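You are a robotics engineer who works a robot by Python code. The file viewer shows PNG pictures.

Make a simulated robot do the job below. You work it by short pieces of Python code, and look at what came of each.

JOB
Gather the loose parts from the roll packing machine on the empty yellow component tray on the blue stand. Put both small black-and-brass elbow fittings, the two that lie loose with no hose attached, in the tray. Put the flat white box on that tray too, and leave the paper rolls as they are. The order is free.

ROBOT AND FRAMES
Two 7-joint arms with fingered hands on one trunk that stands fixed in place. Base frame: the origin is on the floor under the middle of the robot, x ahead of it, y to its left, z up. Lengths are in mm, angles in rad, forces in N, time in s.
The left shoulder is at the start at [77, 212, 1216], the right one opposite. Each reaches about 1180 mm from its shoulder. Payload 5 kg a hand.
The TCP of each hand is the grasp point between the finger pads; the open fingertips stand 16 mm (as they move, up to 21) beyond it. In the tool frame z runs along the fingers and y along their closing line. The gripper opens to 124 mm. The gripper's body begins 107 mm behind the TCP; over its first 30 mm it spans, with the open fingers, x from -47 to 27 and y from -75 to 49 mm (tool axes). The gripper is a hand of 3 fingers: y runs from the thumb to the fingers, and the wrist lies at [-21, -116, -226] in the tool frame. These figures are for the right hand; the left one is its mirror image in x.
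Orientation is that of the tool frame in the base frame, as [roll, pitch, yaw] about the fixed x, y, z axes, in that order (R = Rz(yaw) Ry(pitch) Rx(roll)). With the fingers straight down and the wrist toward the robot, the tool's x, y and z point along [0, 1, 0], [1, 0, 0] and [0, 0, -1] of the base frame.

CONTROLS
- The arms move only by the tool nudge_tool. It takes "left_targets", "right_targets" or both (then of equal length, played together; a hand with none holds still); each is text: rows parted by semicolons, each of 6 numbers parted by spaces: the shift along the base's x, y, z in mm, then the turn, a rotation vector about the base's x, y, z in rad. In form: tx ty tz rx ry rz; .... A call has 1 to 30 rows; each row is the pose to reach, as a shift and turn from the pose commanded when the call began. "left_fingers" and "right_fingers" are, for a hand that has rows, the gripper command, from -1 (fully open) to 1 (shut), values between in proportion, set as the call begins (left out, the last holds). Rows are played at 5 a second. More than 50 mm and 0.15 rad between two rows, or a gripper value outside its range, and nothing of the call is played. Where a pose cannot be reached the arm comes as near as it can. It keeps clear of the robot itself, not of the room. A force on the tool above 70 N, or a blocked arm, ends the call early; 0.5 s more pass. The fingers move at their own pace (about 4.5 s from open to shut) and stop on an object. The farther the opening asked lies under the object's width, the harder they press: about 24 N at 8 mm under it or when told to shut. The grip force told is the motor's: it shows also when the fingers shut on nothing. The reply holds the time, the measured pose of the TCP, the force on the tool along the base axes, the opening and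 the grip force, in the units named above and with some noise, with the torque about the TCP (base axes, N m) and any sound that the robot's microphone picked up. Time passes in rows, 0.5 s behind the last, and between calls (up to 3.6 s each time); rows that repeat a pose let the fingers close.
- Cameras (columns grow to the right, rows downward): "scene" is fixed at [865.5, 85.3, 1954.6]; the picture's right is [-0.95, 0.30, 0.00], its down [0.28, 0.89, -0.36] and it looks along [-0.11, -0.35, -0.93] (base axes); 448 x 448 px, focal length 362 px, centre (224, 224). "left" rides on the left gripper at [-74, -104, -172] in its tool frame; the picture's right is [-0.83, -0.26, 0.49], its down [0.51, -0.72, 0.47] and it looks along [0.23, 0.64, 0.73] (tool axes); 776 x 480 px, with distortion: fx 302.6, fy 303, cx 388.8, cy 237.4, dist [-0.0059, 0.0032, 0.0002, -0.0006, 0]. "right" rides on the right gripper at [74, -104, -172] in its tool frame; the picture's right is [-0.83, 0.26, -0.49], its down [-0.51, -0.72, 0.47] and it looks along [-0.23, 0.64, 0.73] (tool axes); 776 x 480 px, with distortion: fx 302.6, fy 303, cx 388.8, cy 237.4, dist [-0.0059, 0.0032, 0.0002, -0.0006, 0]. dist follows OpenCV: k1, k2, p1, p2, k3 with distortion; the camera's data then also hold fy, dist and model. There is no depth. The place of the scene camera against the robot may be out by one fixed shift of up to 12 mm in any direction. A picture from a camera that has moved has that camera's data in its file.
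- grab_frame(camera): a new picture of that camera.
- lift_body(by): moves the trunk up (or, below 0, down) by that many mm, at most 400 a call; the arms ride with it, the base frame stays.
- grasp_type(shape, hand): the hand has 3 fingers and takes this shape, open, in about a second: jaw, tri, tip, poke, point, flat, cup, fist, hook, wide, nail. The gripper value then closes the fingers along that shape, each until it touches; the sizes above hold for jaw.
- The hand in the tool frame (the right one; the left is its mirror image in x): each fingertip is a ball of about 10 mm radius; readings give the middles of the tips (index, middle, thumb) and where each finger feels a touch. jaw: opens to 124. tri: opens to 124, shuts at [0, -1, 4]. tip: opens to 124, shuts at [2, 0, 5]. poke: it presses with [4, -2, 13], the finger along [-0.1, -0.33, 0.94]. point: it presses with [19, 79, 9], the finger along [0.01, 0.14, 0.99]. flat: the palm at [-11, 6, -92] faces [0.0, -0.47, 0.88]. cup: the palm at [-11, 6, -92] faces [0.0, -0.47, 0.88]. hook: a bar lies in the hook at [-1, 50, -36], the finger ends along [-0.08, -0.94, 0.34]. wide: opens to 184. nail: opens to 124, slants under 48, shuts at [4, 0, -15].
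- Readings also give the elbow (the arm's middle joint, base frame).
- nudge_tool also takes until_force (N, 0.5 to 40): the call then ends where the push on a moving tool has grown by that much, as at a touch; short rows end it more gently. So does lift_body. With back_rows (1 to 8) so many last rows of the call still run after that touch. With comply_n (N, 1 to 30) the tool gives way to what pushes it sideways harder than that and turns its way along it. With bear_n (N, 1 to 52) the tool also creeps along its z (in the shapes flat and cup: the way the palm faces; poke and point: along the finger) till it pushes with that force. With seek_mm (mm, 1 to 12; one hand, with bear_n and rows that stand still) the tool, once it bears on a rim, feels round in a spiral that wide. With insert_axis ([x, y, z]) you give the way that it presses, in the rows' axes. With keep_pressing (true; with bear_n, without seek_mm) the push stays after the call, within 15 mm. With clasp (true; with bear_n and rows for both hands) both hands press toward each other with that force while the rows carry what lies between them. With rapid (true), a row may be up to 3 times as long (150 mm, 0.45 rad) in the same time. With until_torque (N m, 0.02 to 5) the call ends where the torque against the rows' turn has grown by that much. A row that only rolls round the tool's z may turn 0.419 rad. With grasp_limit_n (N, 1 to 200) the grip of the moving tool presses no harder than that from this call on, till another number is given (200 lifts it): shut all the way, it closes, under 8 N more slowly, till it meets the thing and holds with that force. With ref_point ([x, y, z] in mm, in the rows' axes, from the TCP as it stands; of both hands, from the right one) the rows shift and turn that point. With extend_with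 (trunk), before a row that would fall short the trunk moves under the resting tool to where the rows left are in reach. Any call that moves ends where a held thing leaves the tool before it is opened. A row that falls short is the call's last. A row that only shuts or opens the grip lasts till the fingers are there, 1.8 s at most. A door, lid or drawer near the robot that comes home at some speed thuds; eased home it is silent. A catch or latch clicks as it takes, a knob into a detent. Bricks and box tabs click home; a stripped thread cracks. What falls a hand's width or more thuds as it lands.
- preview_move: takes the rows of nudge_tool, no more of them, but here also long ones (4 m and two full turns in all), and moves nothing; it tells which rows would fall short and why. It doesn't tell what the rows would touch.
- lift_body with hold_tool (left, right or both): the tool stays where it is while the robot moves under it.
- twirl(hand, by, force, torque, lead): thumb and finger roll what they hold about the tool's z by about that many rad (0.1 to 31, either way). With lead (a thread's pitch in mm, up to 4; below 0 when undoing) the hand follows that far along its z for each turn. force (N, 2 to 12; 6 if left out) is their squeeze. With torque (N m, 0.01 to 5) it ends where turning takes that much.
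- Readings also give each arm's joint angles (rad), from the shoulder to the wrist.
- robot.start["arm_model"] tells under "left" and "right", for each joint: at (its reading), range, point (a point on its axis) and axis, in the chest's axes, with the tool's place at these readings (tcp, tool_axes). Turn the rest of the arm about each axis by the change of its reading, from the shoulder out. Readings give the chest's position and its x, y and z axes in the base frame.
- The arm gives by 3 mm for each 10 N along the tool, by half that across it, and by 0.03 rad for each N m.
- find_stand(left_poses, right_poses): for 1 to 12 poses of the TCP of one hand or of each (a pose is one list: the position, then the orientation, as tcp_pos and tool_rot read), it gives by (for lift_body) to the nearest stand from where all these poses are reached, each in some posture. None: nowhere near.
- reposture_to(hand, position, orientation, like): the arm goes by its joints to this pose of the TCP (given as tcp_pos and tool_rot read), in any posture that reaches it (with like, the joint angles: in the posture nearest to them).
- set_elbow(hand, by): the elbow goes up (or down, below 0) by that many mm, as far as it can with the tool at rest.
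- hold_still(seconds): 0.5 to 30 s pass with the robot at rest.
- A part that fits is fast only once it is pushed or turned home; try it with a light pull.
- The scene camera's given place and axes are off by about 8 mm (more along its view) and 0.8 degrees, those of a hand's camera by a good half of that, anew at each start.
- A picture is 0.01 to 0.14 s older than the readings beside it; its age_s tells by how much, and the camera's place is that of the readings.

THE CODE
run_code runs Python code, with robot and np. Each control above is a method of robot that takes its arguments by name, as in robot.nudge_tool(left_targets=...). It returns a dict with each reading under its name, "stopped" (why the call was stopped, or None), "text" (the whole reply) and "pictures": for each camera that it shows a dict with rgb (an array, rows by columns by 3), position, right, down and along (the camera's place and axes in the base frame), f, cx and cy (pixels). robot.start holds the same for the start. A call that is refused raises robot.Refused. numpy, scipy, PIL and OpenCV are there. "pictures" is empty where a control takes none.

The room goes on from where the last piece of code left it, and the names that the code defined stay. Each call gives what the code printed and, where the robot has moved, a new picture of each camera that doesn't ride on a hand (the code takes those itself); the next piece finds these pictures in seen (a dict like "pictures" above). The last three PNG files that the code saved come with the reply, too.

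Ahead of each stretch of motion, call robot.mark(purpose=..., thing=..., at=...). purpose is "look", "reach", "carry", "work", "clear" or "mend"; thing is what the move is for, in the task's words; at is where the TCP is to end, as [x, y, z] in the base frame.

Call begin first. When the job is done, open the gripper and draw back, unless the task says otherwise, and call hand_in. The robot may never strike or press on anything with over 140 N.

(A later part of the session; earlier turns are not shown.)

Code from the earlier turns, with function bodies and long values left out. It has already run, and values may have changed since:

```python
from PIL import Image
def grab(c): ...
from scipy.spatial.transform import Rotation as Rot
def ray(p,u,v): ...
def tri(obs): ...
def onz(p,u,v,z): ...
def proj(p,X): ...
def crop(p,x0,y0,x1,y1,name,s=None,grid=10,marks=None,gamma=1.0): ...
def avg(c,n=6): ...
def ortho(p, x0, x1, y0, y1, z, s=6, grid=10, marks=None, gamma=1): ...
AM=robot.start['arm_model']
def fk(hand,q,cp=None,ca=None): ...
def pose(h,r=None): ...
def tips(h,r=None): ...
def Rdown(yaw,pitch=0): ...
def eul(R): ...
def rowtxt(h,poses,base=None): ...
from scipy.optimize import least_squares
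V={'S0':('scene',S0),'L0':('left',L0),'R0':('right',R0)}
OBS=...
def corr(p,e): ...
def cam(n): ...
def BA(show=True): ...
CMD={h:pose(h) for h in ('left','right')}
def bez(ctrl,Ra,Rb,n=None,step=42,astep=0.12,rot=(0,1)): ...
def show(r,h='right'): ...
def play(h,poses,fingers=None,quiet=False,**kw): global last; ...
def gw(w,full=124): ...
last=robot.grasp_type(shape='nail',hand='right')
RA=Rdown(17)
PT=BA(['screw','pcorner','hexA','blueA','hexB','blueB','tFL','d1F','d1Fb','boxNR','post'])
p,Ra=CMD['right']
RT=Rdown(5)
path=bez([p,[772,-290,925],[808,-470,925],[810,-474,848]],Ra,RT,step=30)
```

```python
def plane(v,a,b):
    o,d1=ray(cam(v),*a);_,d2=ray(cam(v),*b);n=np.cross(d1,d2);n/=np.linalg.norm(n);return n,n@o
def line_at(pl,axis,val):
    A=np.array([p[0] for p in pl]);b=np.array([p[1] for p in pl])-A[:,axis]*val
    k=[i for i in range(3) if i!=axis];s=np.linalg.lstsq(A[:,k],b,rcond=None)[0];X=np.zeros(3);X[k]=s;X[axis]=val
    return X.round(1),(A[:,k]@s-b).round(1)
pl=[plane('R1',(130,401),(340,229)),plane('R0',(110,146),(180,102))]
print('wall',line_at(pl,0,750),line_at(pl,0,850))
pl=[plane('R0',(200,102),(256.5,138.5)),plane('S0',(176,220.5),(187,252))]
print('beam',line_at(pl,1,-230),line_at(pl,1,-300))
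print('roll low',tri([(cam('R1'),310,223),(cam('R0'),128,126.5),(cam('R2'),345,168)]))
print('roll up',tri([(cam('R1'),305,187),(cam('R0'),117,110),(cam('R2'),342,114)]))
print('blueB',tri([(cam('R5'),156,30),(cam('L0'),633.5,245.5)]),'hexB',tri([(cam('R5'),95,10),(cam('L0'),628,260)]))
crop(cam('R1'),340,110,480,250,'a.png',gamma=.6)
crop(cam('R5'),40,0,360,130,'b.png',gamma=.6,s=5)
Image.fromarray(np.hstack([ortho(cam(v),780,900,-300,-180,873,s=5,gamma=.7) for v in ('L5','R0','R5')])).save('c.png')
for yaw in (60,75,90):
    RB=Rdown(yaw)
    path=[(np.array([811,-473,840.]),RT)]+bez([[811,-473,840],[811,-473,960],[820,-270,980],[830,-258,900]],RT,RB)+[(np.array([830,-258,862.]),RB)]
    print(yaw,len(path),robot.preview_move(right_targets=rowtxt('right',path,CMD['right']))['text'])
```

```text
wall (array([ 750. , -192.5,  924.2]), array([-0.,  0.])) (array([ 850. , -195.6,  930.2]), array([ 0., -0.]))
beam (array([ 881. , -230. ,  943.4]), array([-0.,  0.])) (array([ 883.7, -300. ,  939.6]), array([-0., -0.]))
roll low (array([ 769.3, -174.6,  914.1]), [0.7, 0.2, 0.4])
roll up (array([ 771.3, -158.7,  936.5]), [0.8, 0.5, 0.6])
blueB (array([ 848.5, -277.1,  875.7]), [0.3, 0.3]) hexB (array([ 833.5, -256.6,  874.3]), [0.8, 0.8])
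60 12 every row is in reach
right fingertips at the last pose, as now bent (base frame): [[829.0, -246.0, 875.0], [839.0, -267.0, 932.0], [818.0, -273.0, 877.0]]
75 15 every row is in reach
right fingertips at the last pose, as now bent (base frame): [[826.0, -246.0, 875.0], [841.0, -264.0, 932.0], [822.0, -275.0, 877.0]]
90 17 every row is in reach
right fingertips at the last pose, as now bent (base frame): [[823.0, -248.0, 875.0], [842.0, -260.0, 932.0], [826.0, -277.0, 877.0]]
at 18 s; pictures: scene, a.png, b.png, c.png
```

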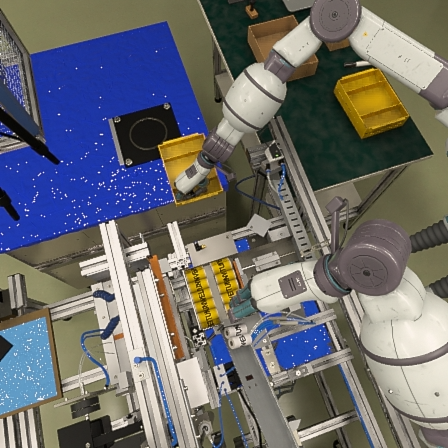

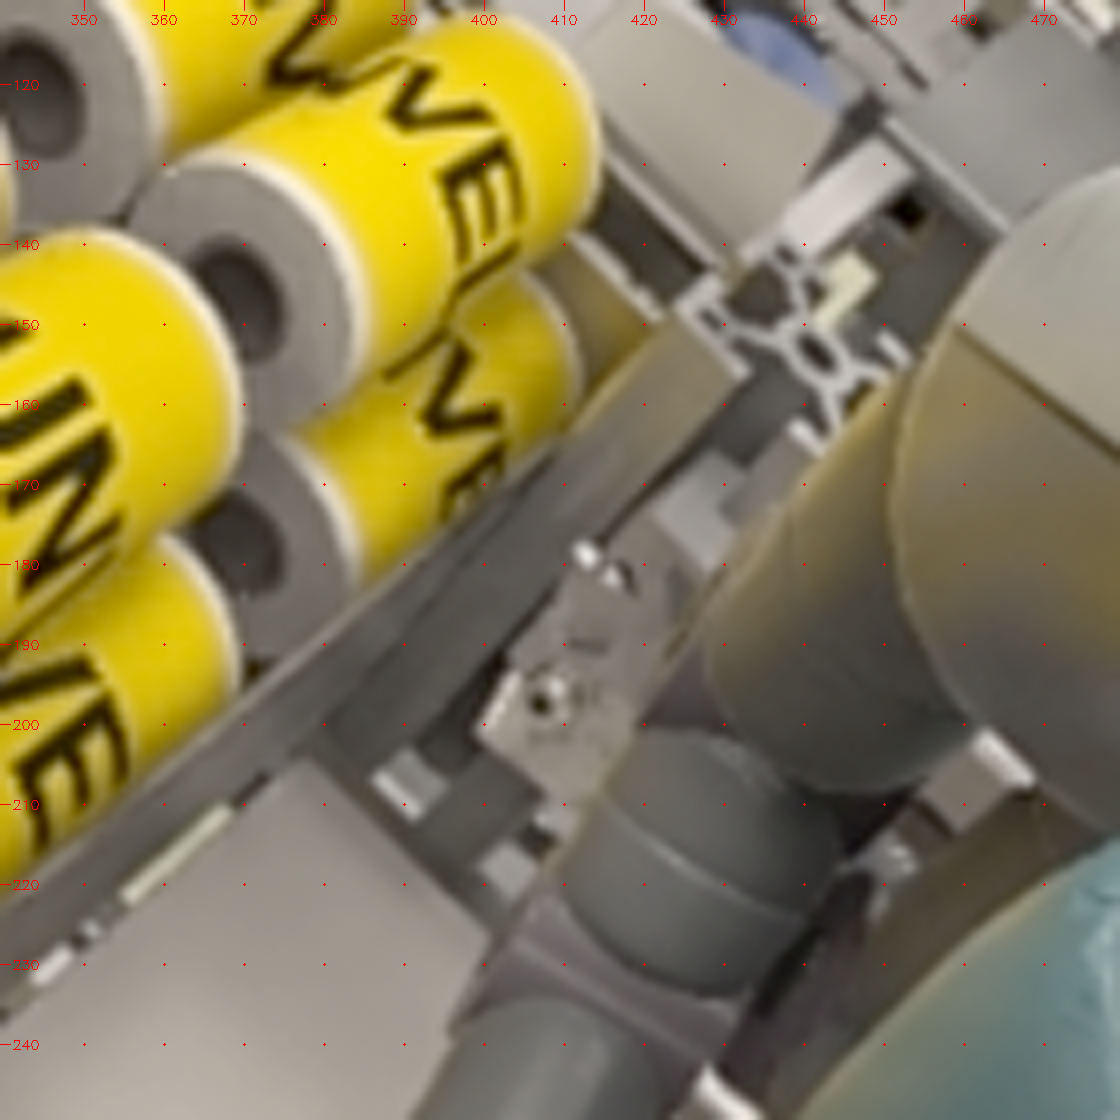

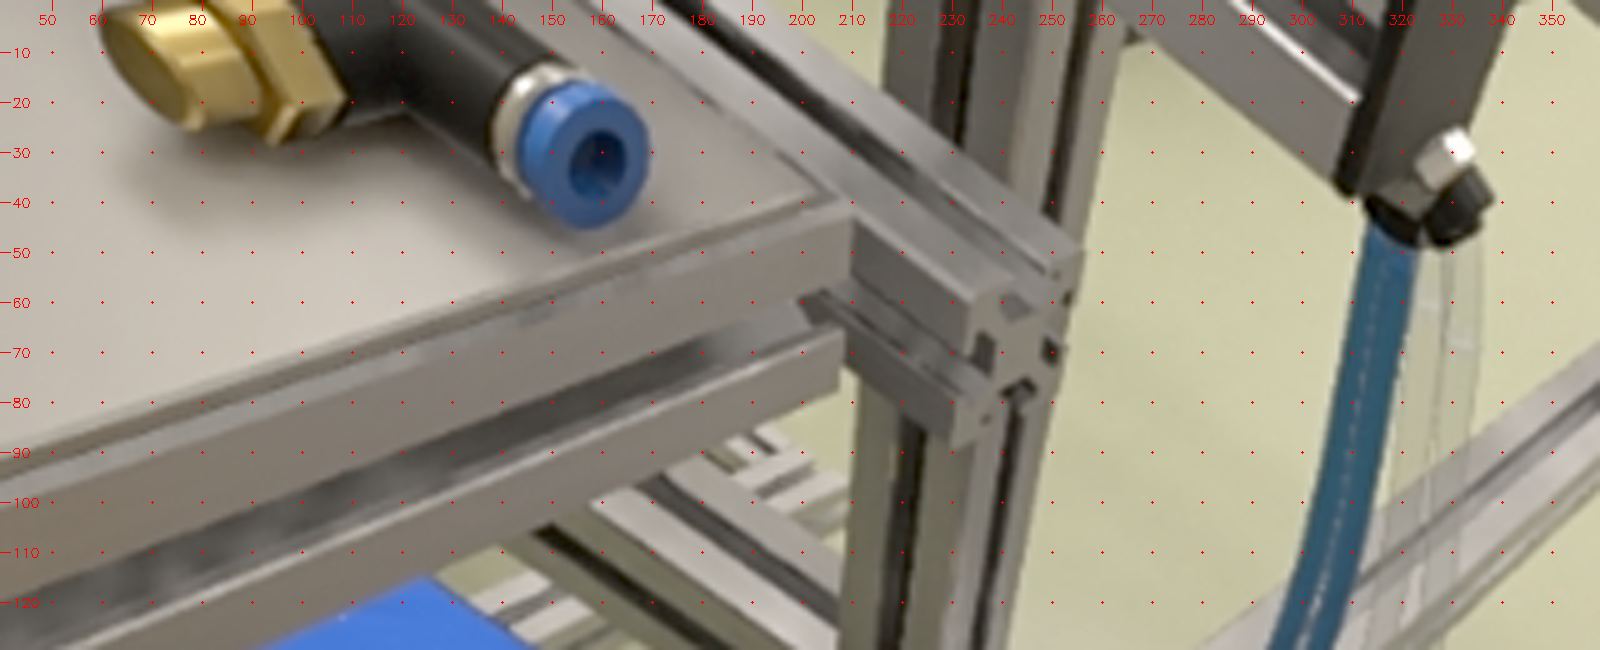

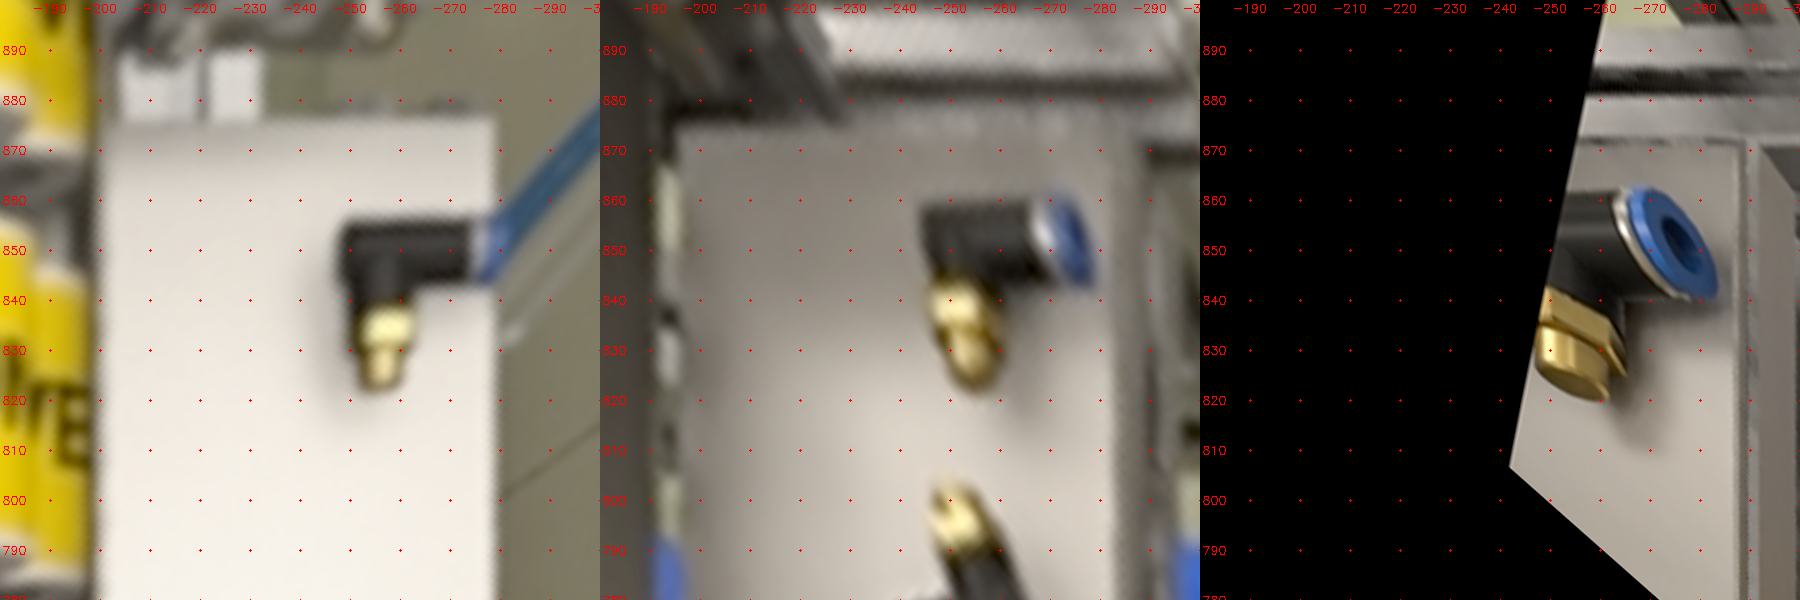

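```python
RB=Rot.from_euler('x',np.radians(8)).as_matrix()@Rdown(87)
MIDB=np.array([4.3,-1.5,-15.6])
gB=np.array([832.5,-257.0,878.5])-RB@MIDB
print(gB)
p=CMD['right'][0]
up=[(p+[0,1,6],RT),(p+[0,1,22],RT),(p+[0,1,48],RT)]
path=bez([p+[0,1,48],[805,-465,960],[832,-290,960],gB+[0,-4,28]],RT,RB,astep=0.14,rot=(0,0.92))
print(len(path),robot.preview_move(right_targets=rowtxt('right',up+path+[(gB,RB)],CMD['right']))['text'])
robot.mark(purpose='clear',thing='nearer black-and-brass elbow fitting',at=list((p+[0,1,48]).round(0)))
play('right',[(p,RT)]+up,fingers=gw(23))
V['R7']=('right',avg('right',2))
crop(cam('R7'),280,180,520,440,'a.png',gamma=.7,marks=proj(cam('R7'),[PT[n] for n in ['tFL','tNL','tNR','tFR','d1F','d1N','d2F','d2N','d1Fb']]))
```

```text
[ 836.87261093 -253.56838771  863.22897152]
14 every row is in reach
right fingertips at the last pose, as now bent (base frame): [[831.0, -245.0, 878.0], [849.0, -267.0, 933.0], [832.0, -274.0, 876.0]]
t 20.3 stopped None
   right_tcp_pos: [809.5, -473.3, 844.6]
   right_tool_rot: [-3.141, 0.001, 1.659]
   right_ft_force: [-0.1, 1.1, 0.6]
   right_ft_torque: [0.02, -0.02, 0.0]
   right_gripper_width: 25.9
   right_finger_force: 0.1
   right_shape: nail
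   right_fingertips: [[5.2, 21.8, -13.3], [-12.2, -4.4, -56.6], [2.3, -22.0, -17.4]]
   right_joint angles: [-0.518, 2.251, 0.365, 1.573, 1.484, -0.257, 0.691]
   right_elbow: [361.6, -575.8, 1346.6]
   right joints allow a turn about the tool's z of: [0.0, 0.0]
   chest position: [59.0, -0.3, 1224.5]
at 20 s; pictures: scene, a.png
```

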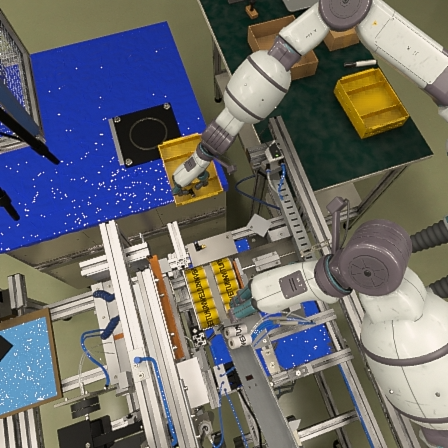

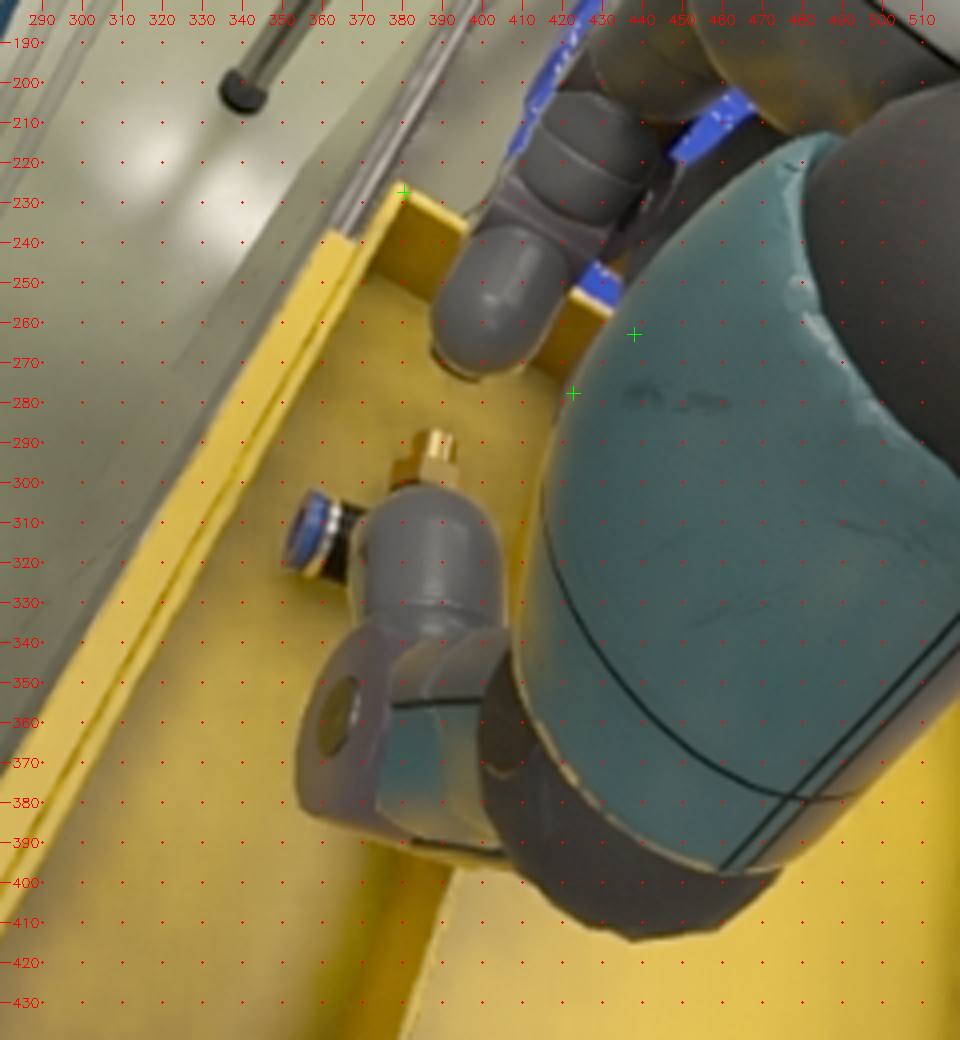

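```python
def ik(h,p,R,q0,w=3.):
    lo,hi=np.array(AM[h]['range']).T
    def f(q):
        a,B,_,_=fk(h,q);return np.r_[a-p,300*Rot.from_matrix(B@R.T).as_rotvec(),w*(q-q0)]
    s=least_squares(f,np.clip(q0,lo+.051,hi-.051),bounds=(lo+.05,hi-.05));return s.x,np.linalg.norm(s.fun[:6])
def sim(h,path,q=None,every=1):
    q=np.array(last[h+'_joint angles']) if q is None else q
    for i,(p,R) in enumerate(path):
        q,e=ik(h,np.array(p,float),R,q);_,_,pts,_=fk(h,q)
        if i%every==0 or i==len(path)-1: print(np.round(p),q.round(2),round(e,1),'elbow',pts[3].round(),'wrist',pts[5].round())
    return q
q=sim('right',path+[(gB,RB)])
```

```text
[ 811. -471.  854.] [-0.52  2.22  0.41  1.57  1.59 -0.28  0.52] 0.1 elbow [ 350. -585. 1342.] wrist [ 698. -508. 1079.]
[ 811. -468.  869.] [-0.55  2.15  0.52  1.56  1.73 -0.34  0.25] 0.1 elbow [ 332. -603. 1325.] wrist [ 700. -516. 1093.]
[ 811. -458.  891.] [-0.6   2.09  0.67  1.55  1.89 -0.43 -0.06] 0.1 elbow [ 317. -617. 1305.] wrist [ 706. -523. 1113.]
[ 812. -443.  908.] [-0.65  2.06  0.79  1.53  2.02 -0.51 -0.3 ] 0.0 elbow [ 314. -622. 1292.] wrist [ 714. -523. 1129.]
[ 814. -424.  922.] [-0.7   2.06  0.89  1.5   2.13 -0.59 -0.5 ] 0.0 elbow [ 318. -621. 1282.] wrist [ 725. -518. 1141.]
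[ 816. -403.  931.] [-0.75  2.08  0.97  1.48  2.22 -0.66 -0.67] 0.0 elbow [ 328. -616. 1275.] wrist [ 739. -510. 1148.]
[ 819. -380.  936.] [-0.8   2.1   1.04  1.44  2.3  -0.73 -0.82] 0.0 elbow [ 341. -609. 1267.] wrist [ 754. -499. 1152.]
[ 822. -357.  938.] [-0.85  2.14  1.1   1.4   2.36 -0.8  -0.96] 0.0 elbow [ 357. -599. 1260.] wrist [ 772. -486. 1152.]
[ 826. -334.  937.] [-0.89  2.18  1.15  1.36  2.42 -0.88 -1.09] 0.0 elbow [ 375. -586. 1252.] wrist [ 790. -471. 1149.]
[ 829. -312.  932.] [-0.94  2.23  1.2   1.3   2.46 -0.95 -1.21] 0.0 elbow [ 394. -571. 1243.] wrist [ 810. -454. 1142.]
[ 832. -290.  923.] [-0.98  2.28  1.23  1.24  2.5  -1.03 -1.33] 0.0 elbow [ 414. -553. 1232.] wrist [ 829. -436. 1132.]
[ 835. -271.  910.] [-1.02  2.34  1.26  1.17  2.52 -1.12 -1.45] 0.0 elbow [ 434. -532. 1220.] wrist [ 849. -418. 1117.]
[ 836. -261.  898.] [-1.04  2.35  1.26  1.17  2.52 -1.1  -1.46] 0.0 elbow [ 439. -527. 1214.] wrist [ 852. -408. 1105.]
[ 837. -258.  891.] [-1.05  2.36  1.26  1.17  2.52 -1.09 -1.46] 0.0 elbow [ 441. -524. 1211.] wrist [ 852. -405. 1098.]
[ 837. -254.  863.] [-1.08  2.37  1.26  1.15  2.52 -1.07 -1.49] 0.0 elbow [ 444. -519. 1197.] wrist [ 852. -401. 1070.]
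at 20 s; pictures: none, as the robot has not moved
```

```python
robot.mark(purpose='reach',thing='farther black-and-brass elbow fitting',at=list(gB.round(0)))
play('right',path)
print(tips('right'))
V['R8']=('right',avg('right',4));V['L8']=('left',avg('left',4));V['S8']=('scene',avg('scene',4))
crop(cam('R8'),200,80,560,420,'a.png',s=4,grid=20,gamma=.7,marks=proj(cam('R8'),[PT[n] for n in ['screw','pcorner','pcorner3','hexB','blueB','post']]))
crop(cam('L8'),540,180,700,320,'b.png',gamma=.7,marks=proj(cam('L8'),tips('right')))
crop(cam('S8'),160,210,250,290,'c.png',gamma=.8)
```

```text
t 23.7 stopped None
   right_tcp_pos: [833.5, -258.3, 889.4]
   right_tool_rot: [3.0, -0.005, 3.093]
   right_ft_force: [-0.7, -0.8, -0.5]
   right_ft_torque: [0.04, 0.02, -0.02]
   right_gripper_width: 25.9
   right_finger_force: 0.0
   right_shape: nail
   right_fingertips: [[5.2, 21.8, -13.3], [-12.2, -4.4, -56.6], [2.3, -22.0, -17.4]]
   right_joint angles: [-1.038, 2.354, 1.244, 1.18, 2.531, -1.084, -1.47]
   right_elbow: [437.8, -526.0, 1213.2]
   right joints allow a turn about the tool's z of: [1.047, -0.698]
   chest position: [59.5, -0.7, 1224.5]
[[ 829.34446189 -238.36968496  905.66911323]
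 [ 845.36262138 -271.23483703  944.75095487]
 [ 830.09607087 -282.39842776  903.5325527 ]]
at 24 s; pictures: scene, a.png, b.png, c.png
```

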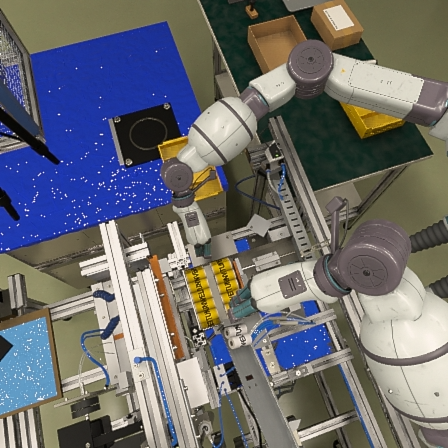

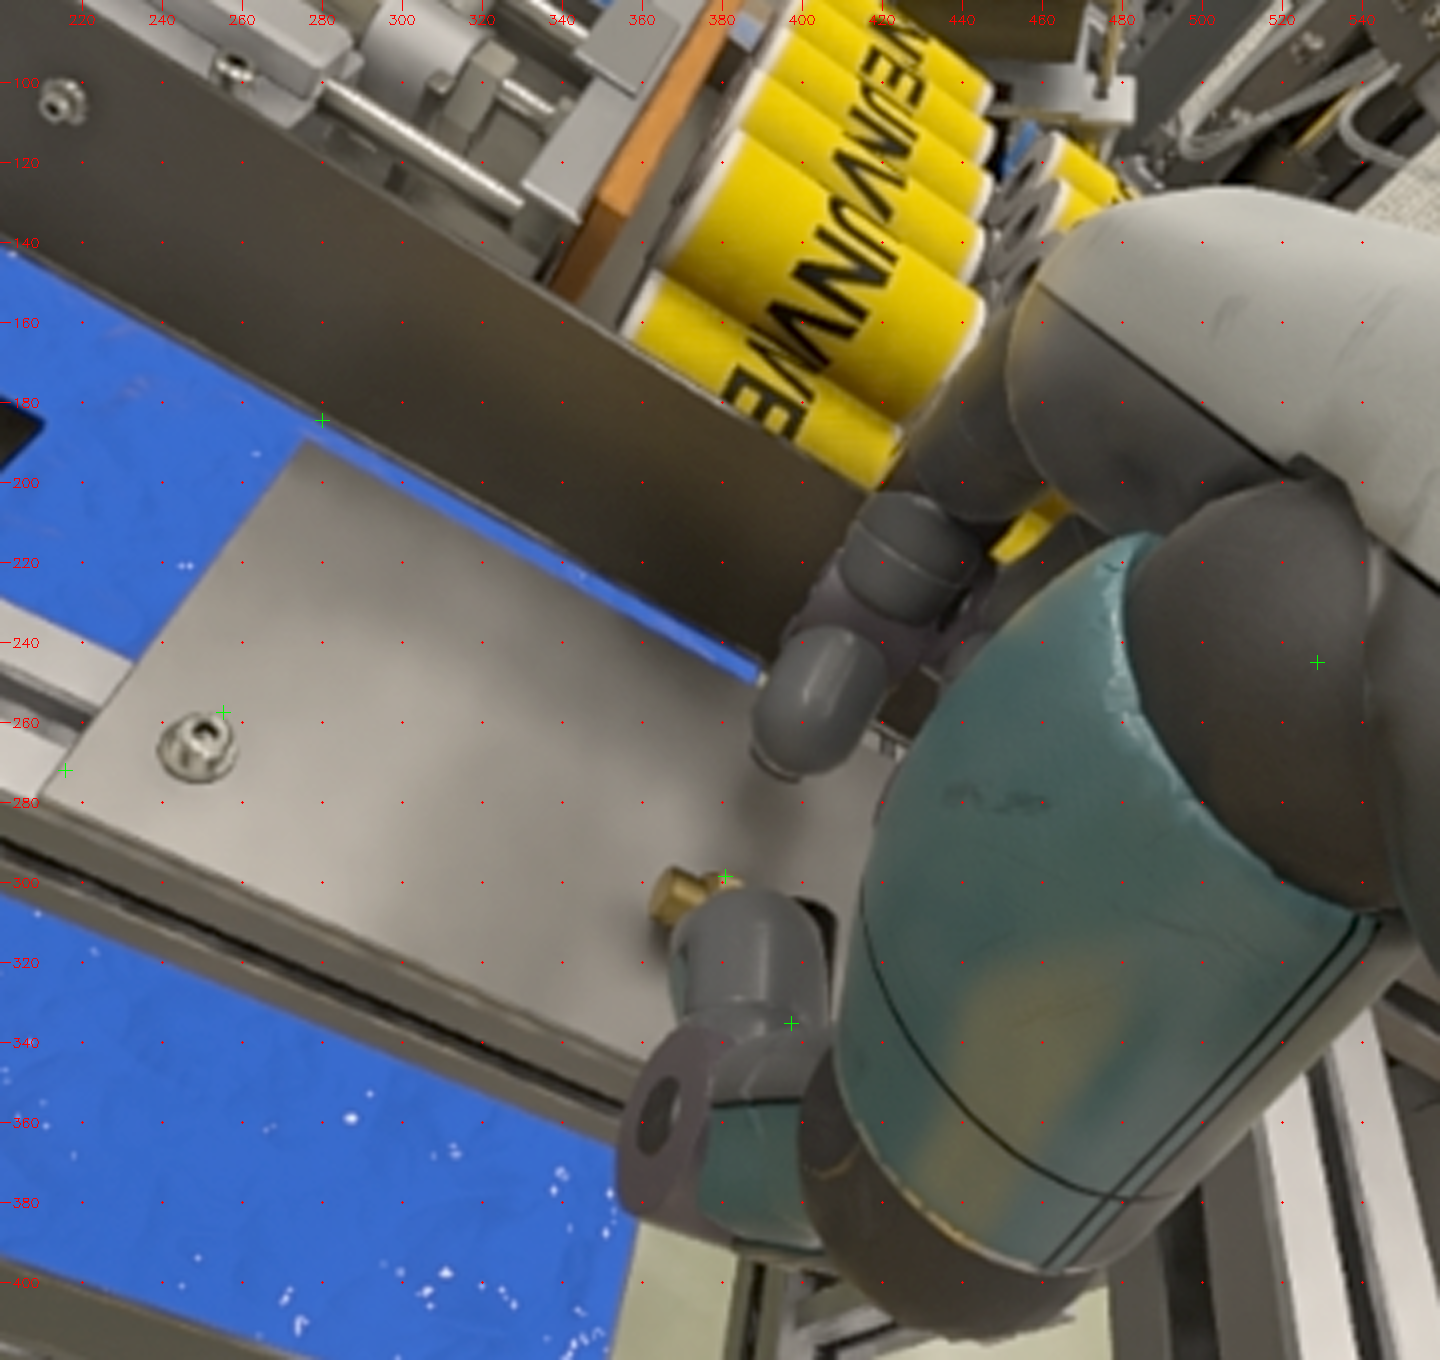

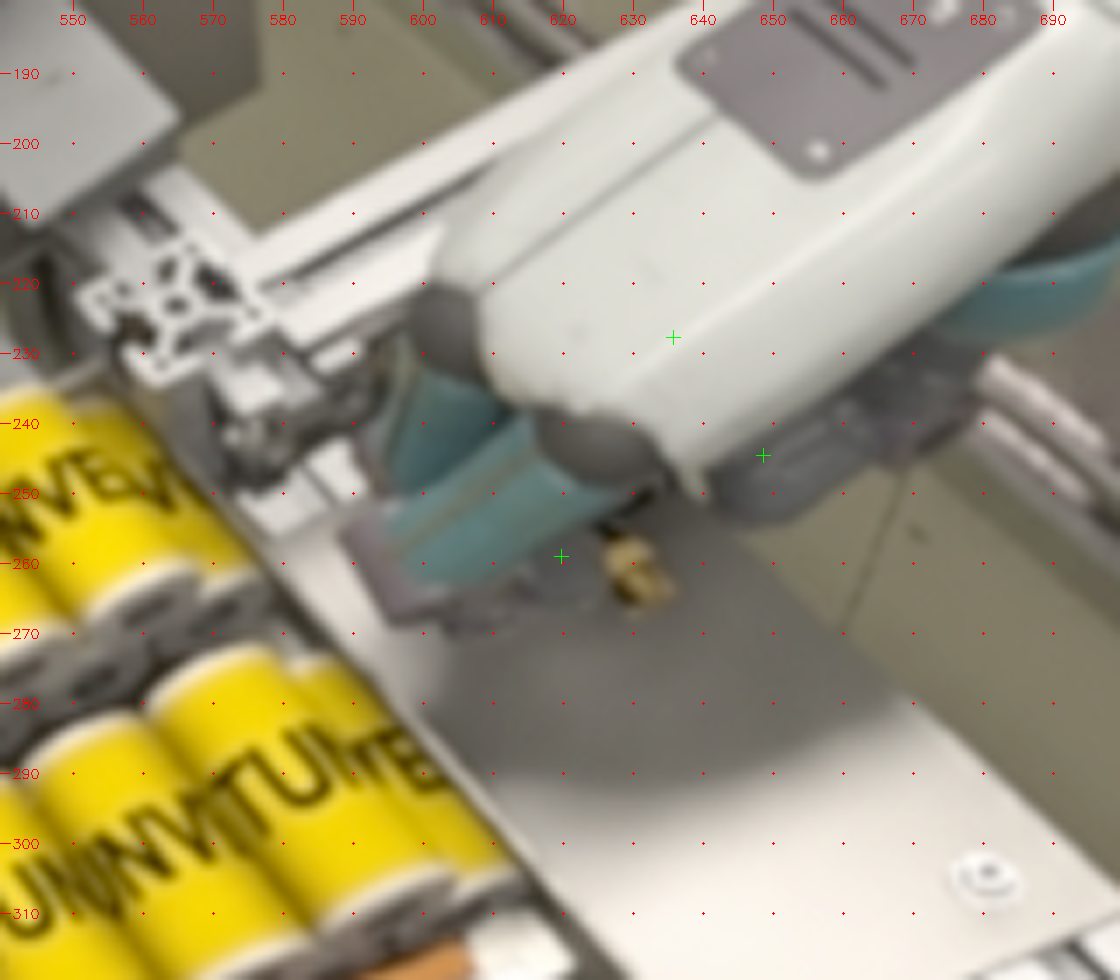

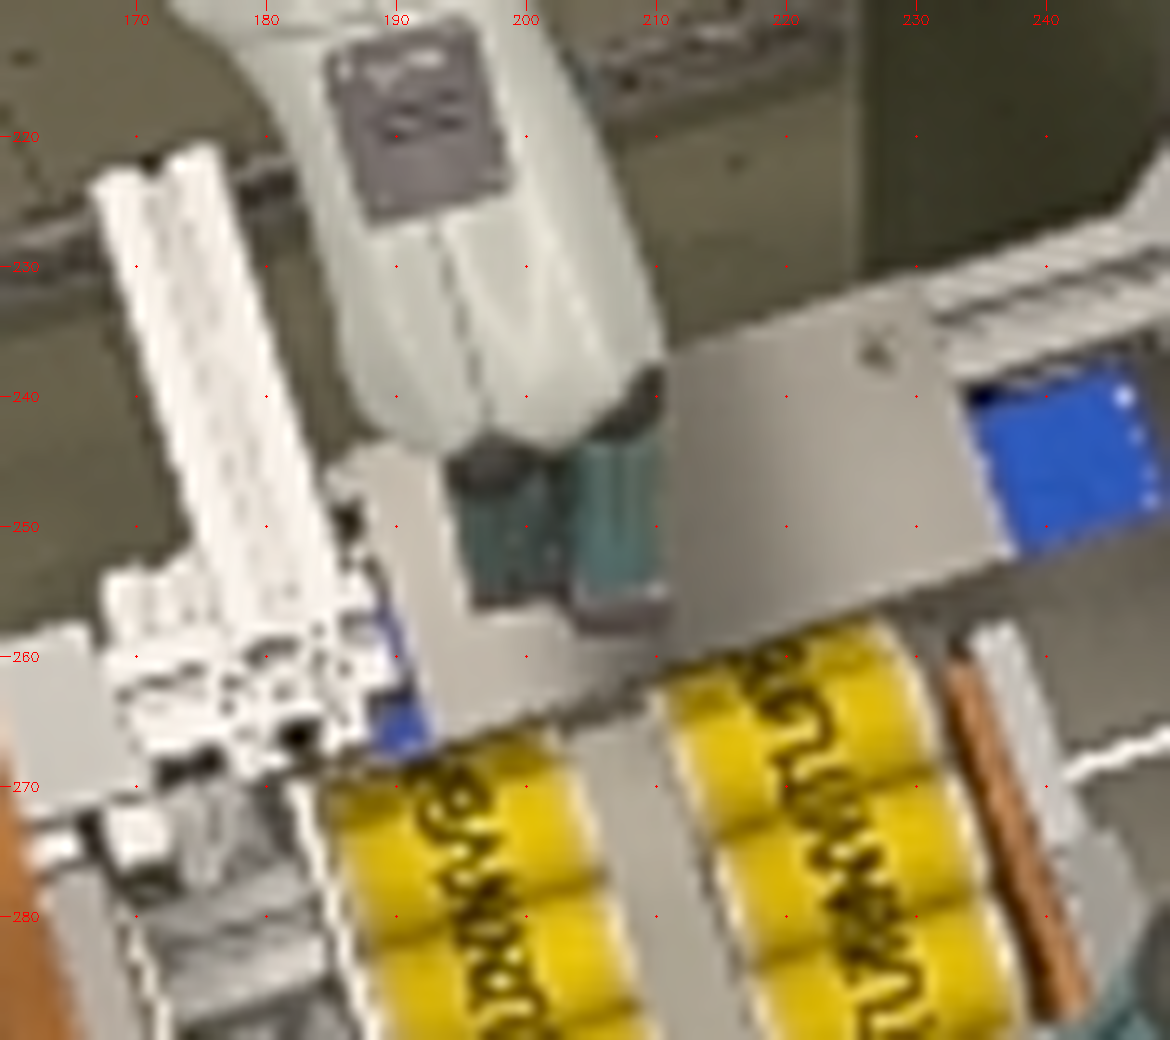

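```python
OBS['screw']['R8']=(250.8,262.3);OBS['pcorner']['R8']=(209,278.7);OBS['pcorner3']['R8']=(275.7,189);OBS['blk1']['R8']=(257.8,96)
OBS['blk1']['R2']=(179,230);OBS['blk2']['R2']=(118.5,173);OBS['screw3']['R2']=(253,435);OBS['pcorner3']['R2']=(296,270);OBS['tFL']['R2']=(564,375.5)
OBS['tFL']['R5']=(378,226);OBS['tNL']['R5']=(245,464);OBS['d2F']['R5']=(546,329);OBS['blueB']['R5']=(156,30)
OBS['tipB']={'L0':(631.8,265),'R5':(68.5,15),'R8':(364.8,302),'R1':(398.5,276)}
PT=BA(['screw','pcorner','pcorner3','blk1','hexA','blueA','hexB','blueB','tipB','tFL','d1F','d2F','tNL','boxNR','post'])
print(tips('right'))
print('knuckle',tri([(cam('S8'),203.7,258.3),(cam('L8'),588,257)]),tri([(cam('S8'),210.7,257.7),(cam('L8'),595,268)]))
Image.fromarray(np.hstack([ortho(cam(v),780,900,-300,-180,873,s=5,gamma=.7,marks=tips('right')[[0,2]]) for v in ('L5','R8')]+[ortho(cam('L8'),780,900,-300,-180,904.5,s=5,gamma=.7,marks=tips('right')[[0,2]])])).save('c.png')
a=cam('L8');a=dict(a);a['rgb']=np.clip((a['rgb'].astype(float)-20)*3,0,255).astype(np.uint8)
crop(a,590,225,680,285,'b.png',marks=proj(cam('L8'),tips('right')))
crop(cam('R8'),330,220,450,360,'a.png',gamma=.7,marks=proj(cam('R8'),tips('right')))
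```

```text
scene [-4.1  3.7 -2.4] [-0.23 -0.04  0.97]
left [-2.6 -2.4  2.4] [ 0.36 -0.03  0.51]
right [ 5.8  3.2 13.6] [-0.4   0.04 -0.3 ]
screw [ 750.6 -267.4  872.1] [0.3 0.3 0.9] {'S0': 0.7, 'L0': 0.2, 'R0': 1.1, 'R1': 0.4, 'R8': 0.5}
pcorner [ 736.5 -283.8  865.6] [0.3 0.4 0.8] {'S0': 0.2, 'L0': 0.1, 'R0': 0.4, 'R8': 0.1}
hexA [ 792.4 -258.3  877. ] [0.7 0.5 1.5] {'S0': 0.3, 'L0': 0.5, 'R0': 1.1, 'R1': 0.7}
blueA [ 770.  -243.7  875.3] [0.6 0.3 1.2] {'S0': 0.0, 'L0': 0.6, 'R0': 0.1, 'R1': 0.7, 'R2': 0.2}
hexB [ 834.9 -258.4  877. ] [0.8 0.6 1.7] {'S0': 0.3, 'L0': 0.6, 'R0': 0.5}
blueB [ 851.9 -280.3  875.9] [0.6 0.5 1. ] {'S0': 0.3, 'L0': 0.1, 'R0': 0.9, 'R5': 0.1}
tFL [ 875.1 -450.4  825.4] [0.7 0.5 1.1] {'S0': 0.3, 'L0': 0.6, 'R0': 0.6, 'R1': 0.4, 'R2': 0.5, 'R5': 0.5}
tNL [ 707.3 -448.9  827.2] [0.3 0.4 2.2] {'S0': 0.5, 'R0': 0.2, 'R5': 0.1}
d1F [ 872.9 -506.1  833.4] [0.9 1.1 1.4] {'S0': 0.2, 'L0': 0.3, 'R0': 0.5, 'R1': 0.2}
d2F [ 871.2 -618.2  848.4] [1.1 1.3 1.4] {'S0': 0.1, 'R0': 0.3, 'R5': 0.1}
boxNR [ 933.1   52.3 1063.3] [1.8 1.1 3. ] {'S0': 0.2, 'L0': 0.1}
post [ 911.3 -208.2  945.7] [1.  0.7 1.5] {'S0': 0.1, 'L0': 0.2, 'R0': 0.3}
pcorner3 [ 736.3 -195.3  865.3] [0.3 0.3 0.8] {'R0': 0.8, 'R1': 0.5, 'R8': 0.1, 'R2': 0.5}
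blk1 [ 695.  -159.9  905.6] [0.3 0.3 0.9] {'L0': 1.0, 'R1': 0.4, 'S0': 0.2, 'R8': 1.1, 'R2': 0.6}
tipB [ 826.1 -258.5  873.6] [0.4 0.4 1. ] {'L0': 0.5, 'R5': 0.4, 'R8': 0.0, 'R1': 0.9}
[[ 829.34446189 -238.36968496  905.66911323]
 [ 845.36262138 -271.23483703  944.75095487]
 [ 830.09607087 -282.39842776  903.5325527 ]]
knuckle (array([ 843.8, -200.6,  941.8]), [0.5, 0.5]) (array([ 824.2, -196.3,  943.1]), [0.3, 0.3])
at 24 s; pictures: c.png, b.png, a.png
```

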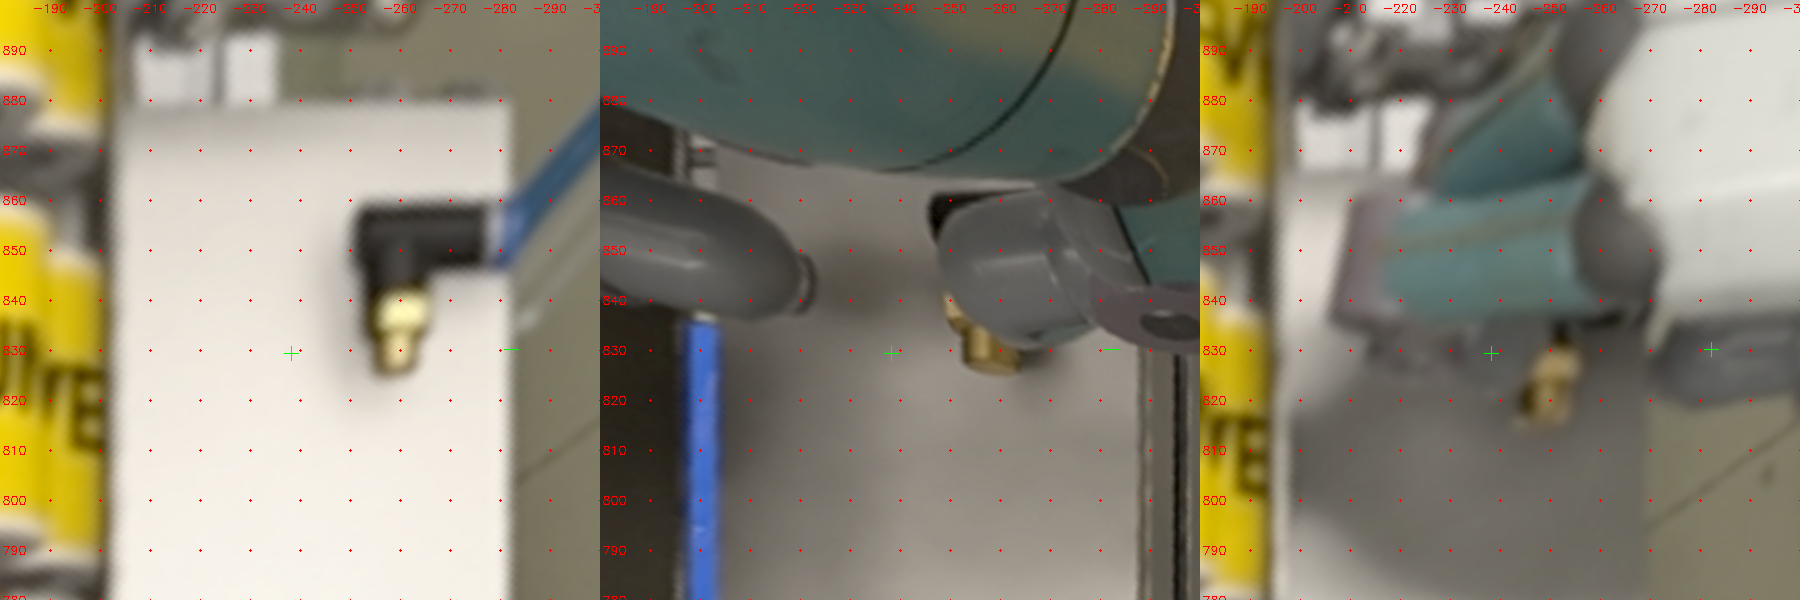

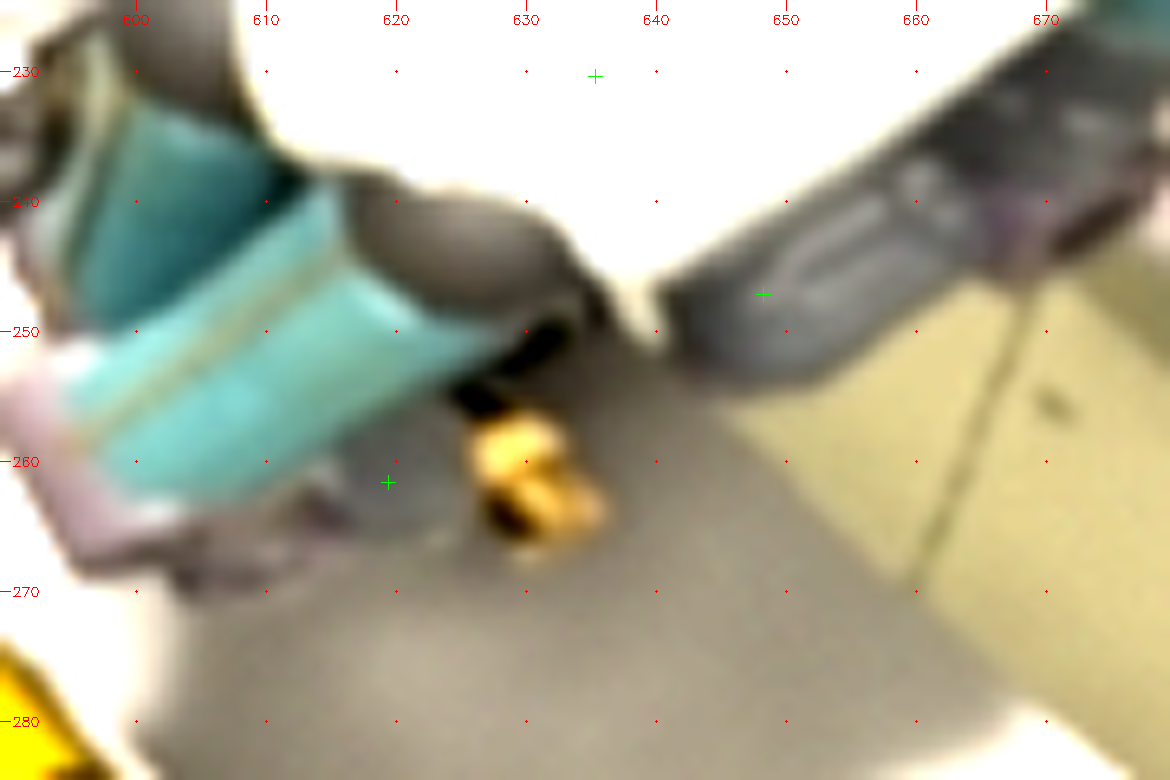

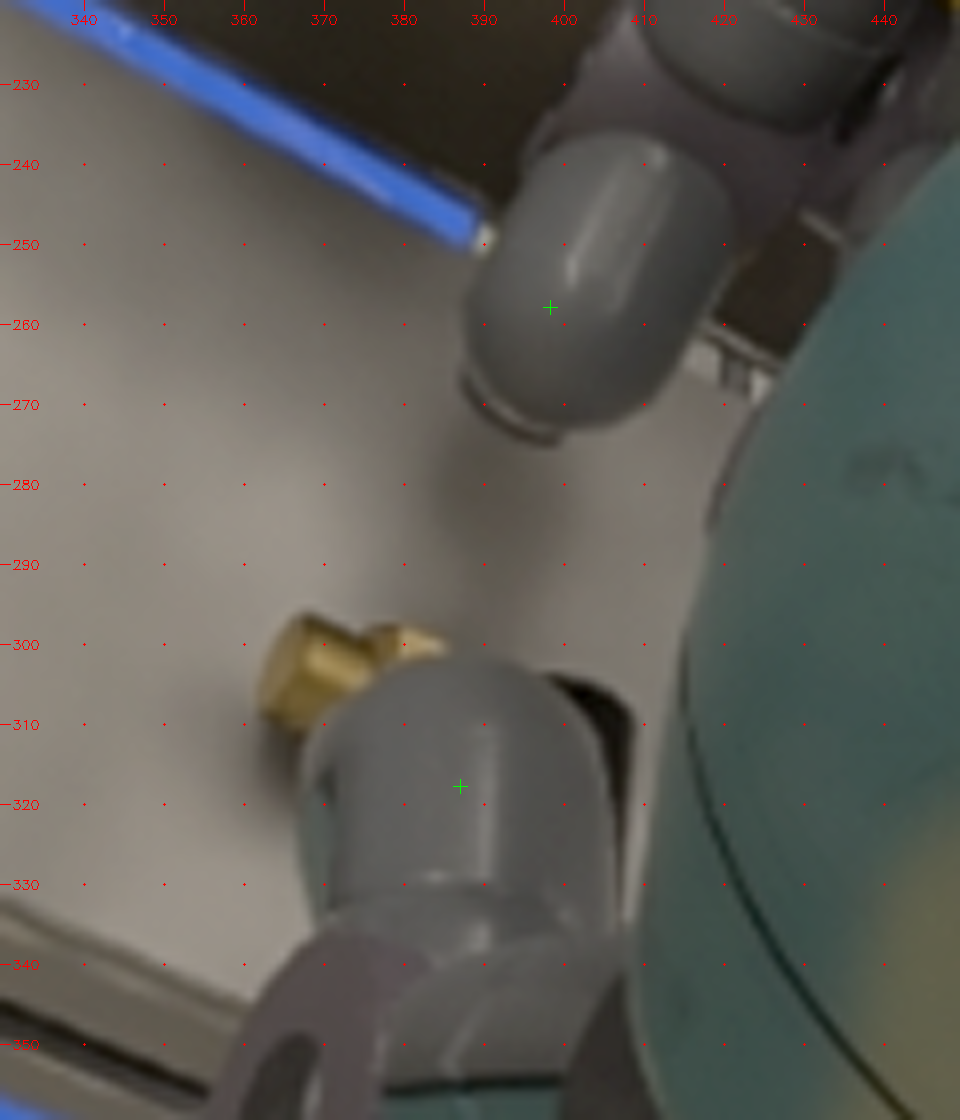

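```python
pl=[plane('R8',(240,104.5),(415,200)),plane('L8',(579,259),(612,302))]
print('wall',line_at(pl,0,830))
p=CMD['right'][0]
gB=np.array([p[0]+4.0,p[1]-0.5,863])
print(gB)
robot.mark(purpose='reach',thing='farther black-and-brass elbow fitting',at=list(gB.round(0)))
play('right',[(gB+[-1.5,0,23],RB)]+[(gB+[0,0,z],RB) for z in (18,13,9,6,4,2.5,1,-.5,-2,-3.5)],until_force=2.5)
print(tips('right'))
V['R9']=('right',avg('right',3));V['L9']=('left',avg('left',4));V['S9']=('scene',avg('scene',3))
a=cam('L9');a=dict(a);a['rgb']=np.clip((a['rgb'].astype(float)-10)*2.5,0,255).astype(np.uint8)
crop(a,570,225,680,295,'b.png',marks=proj(cam('L9'),tips('right')))
crop(cam('R9'),330,180,470,360,'a.png',gamma=.6,marks=proj(cam('R9'),tips('right')))
```

```text
wall (array([ 830. , -191.9,  920.8]), array([ 0., -0.]))
[ 840.87261093 -258.06838771  863.        ]
t 26.3 stopped stopped in row 10 (right hand): the force on the tool changed by as much as was asked; the commanded pose now lies on the row's line, as far along as the tool got
   right_tcp_pos: [839.5, -258.6, 863.6]
   right_tool_rot: [3.001, -0.006, 3.089]
   right_ft_force: [0.0, 1.3, 1.0]
   right_ft_torque: [-0.01, 0.01, -0.04]
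   right_gripper_width: 24.5
   right_finger_force: 0.0
   right_shape: nail
   right_fingertips: [[5.2, 21.8, -13.3], [-12.2, -4.4, -56.6], [2.3, -22.0, -17.4]]
   right_touch: [-, -, [2.8, -22.9, -5.9]]
   right_joint angles: [-1.079, 2.379, 1.25, 1.134, 2.538, -1.08, -1.506]
   right_elbow: [446.8, -518.5, 1197.3]
   right joints allow a turn about the tool's z of: [1.047, -0.524]
   chest position: [59.1, -0.5, 1224.5]
   stopped in row 10 (right hand): the force on the tool changed by as much as was asked; the commanded pose now lies on the row's line, as far along as the tool got
[[ 835.44120061 -238.63786043  879.85451111]
 [ 851.36904252 -271.52975499  918.95076572]
 [ 836.0147069  -282.67125612  877.75900282]]
at 26 s; pictures: scene, b.png, a.png
```

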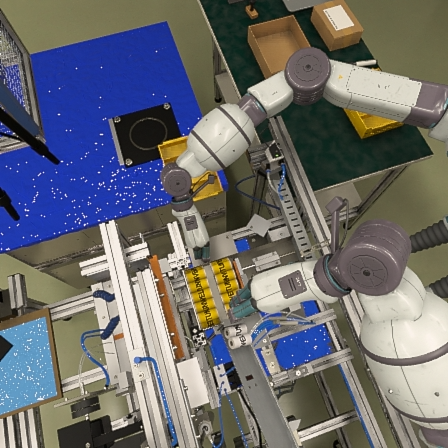

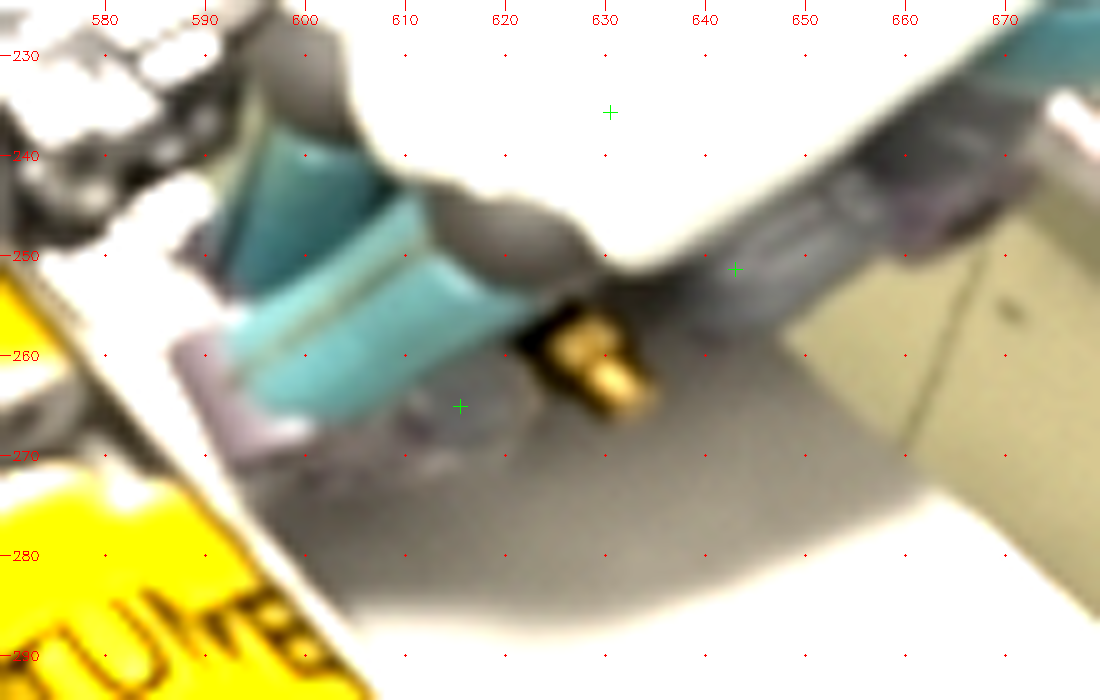

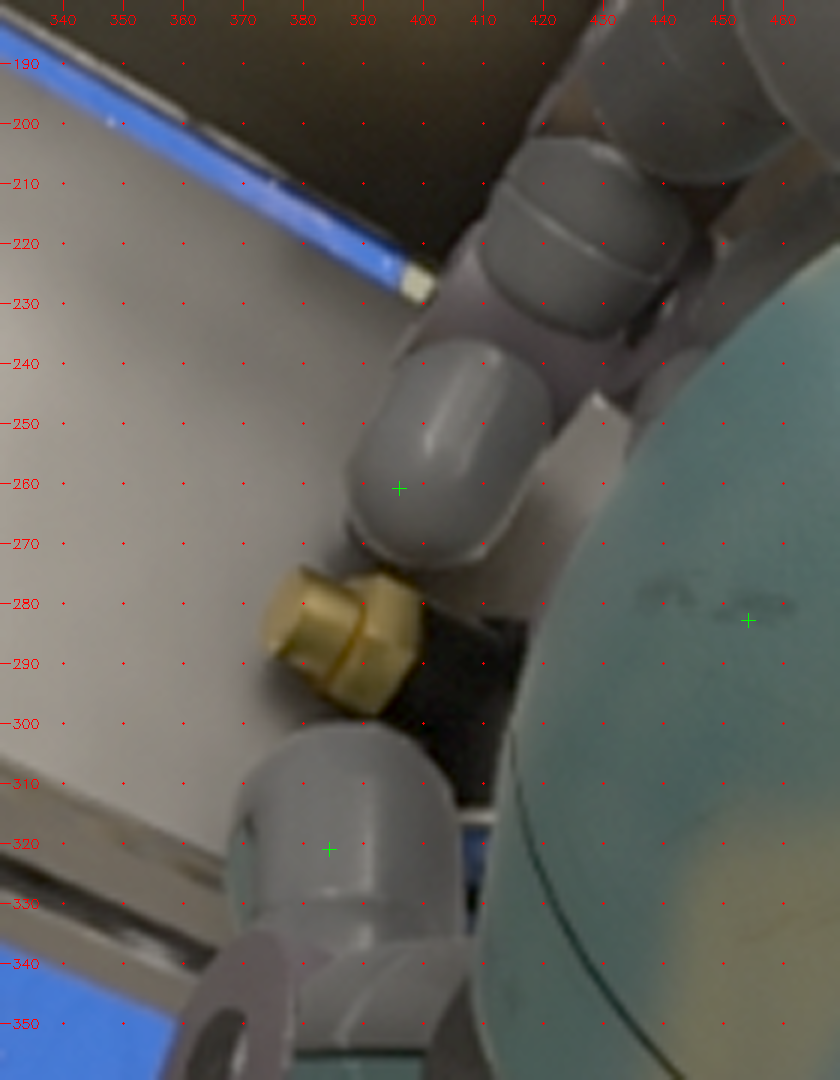

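```python
p=CMD['right'][0]
RB2=Rot.from_euler('x',np.radians(5)).as_matrix()@Rdown(87)
p2=p+RB@MIDB-RB2@MIDB+[0,0.5,0]
play('right',[(p2,RB2)]*6,fingers=1,grasp_limit_n=6,bear_n=2.5)
print(tips('right'))
V['R10']=('right',avg('right',3))
crop(cam('R10'),330,180,470,360,'a.png',gamma=.6)
```

```text
t 28.0 stopped None
   right_tcp_pos: [840.5, -257.9, 863.5]
   right_tool_rot: [3.055, -0.008, 3.089]
   right_ft_force: [-0.6, -0.3, 3.5]
   right_mean force: [0.06, -0.31, 1.07]
   right_ft_torque: [-0.04, 0.0, -0.01]
   right_gripper_width: 8.8
   right_finger_force: 6.0
   right_shape: nail
   right_fingertips: [[6.0, 12.9, -14.9], [-12.3, -4.6, -66.4], [2.9, -17.0, -16.9]]
   right_touch: [[3.9, 6.2, -12.9], -, [3.8, -9.0, -13.9]]
   right_joint angles: [-1.054, 2.391, 1.22, 1.148, 2.496, -1.066, -1.468]
   right_elbow: [448.4, -515.3, 1206.5]
   right joints allow a turn about the tool's z of: [1.047, -0.524]
   chest position: [59.0, -0.6, 1224.5]
[[ 835.24383951 -246.04425181  879.5073112 ]
 [ 852.76510778 -268.88528036  929.15288072]
 [ 836.75971472 -276.12647248  878.88915095]]
at 28 s; pictures: scene, a.png
```

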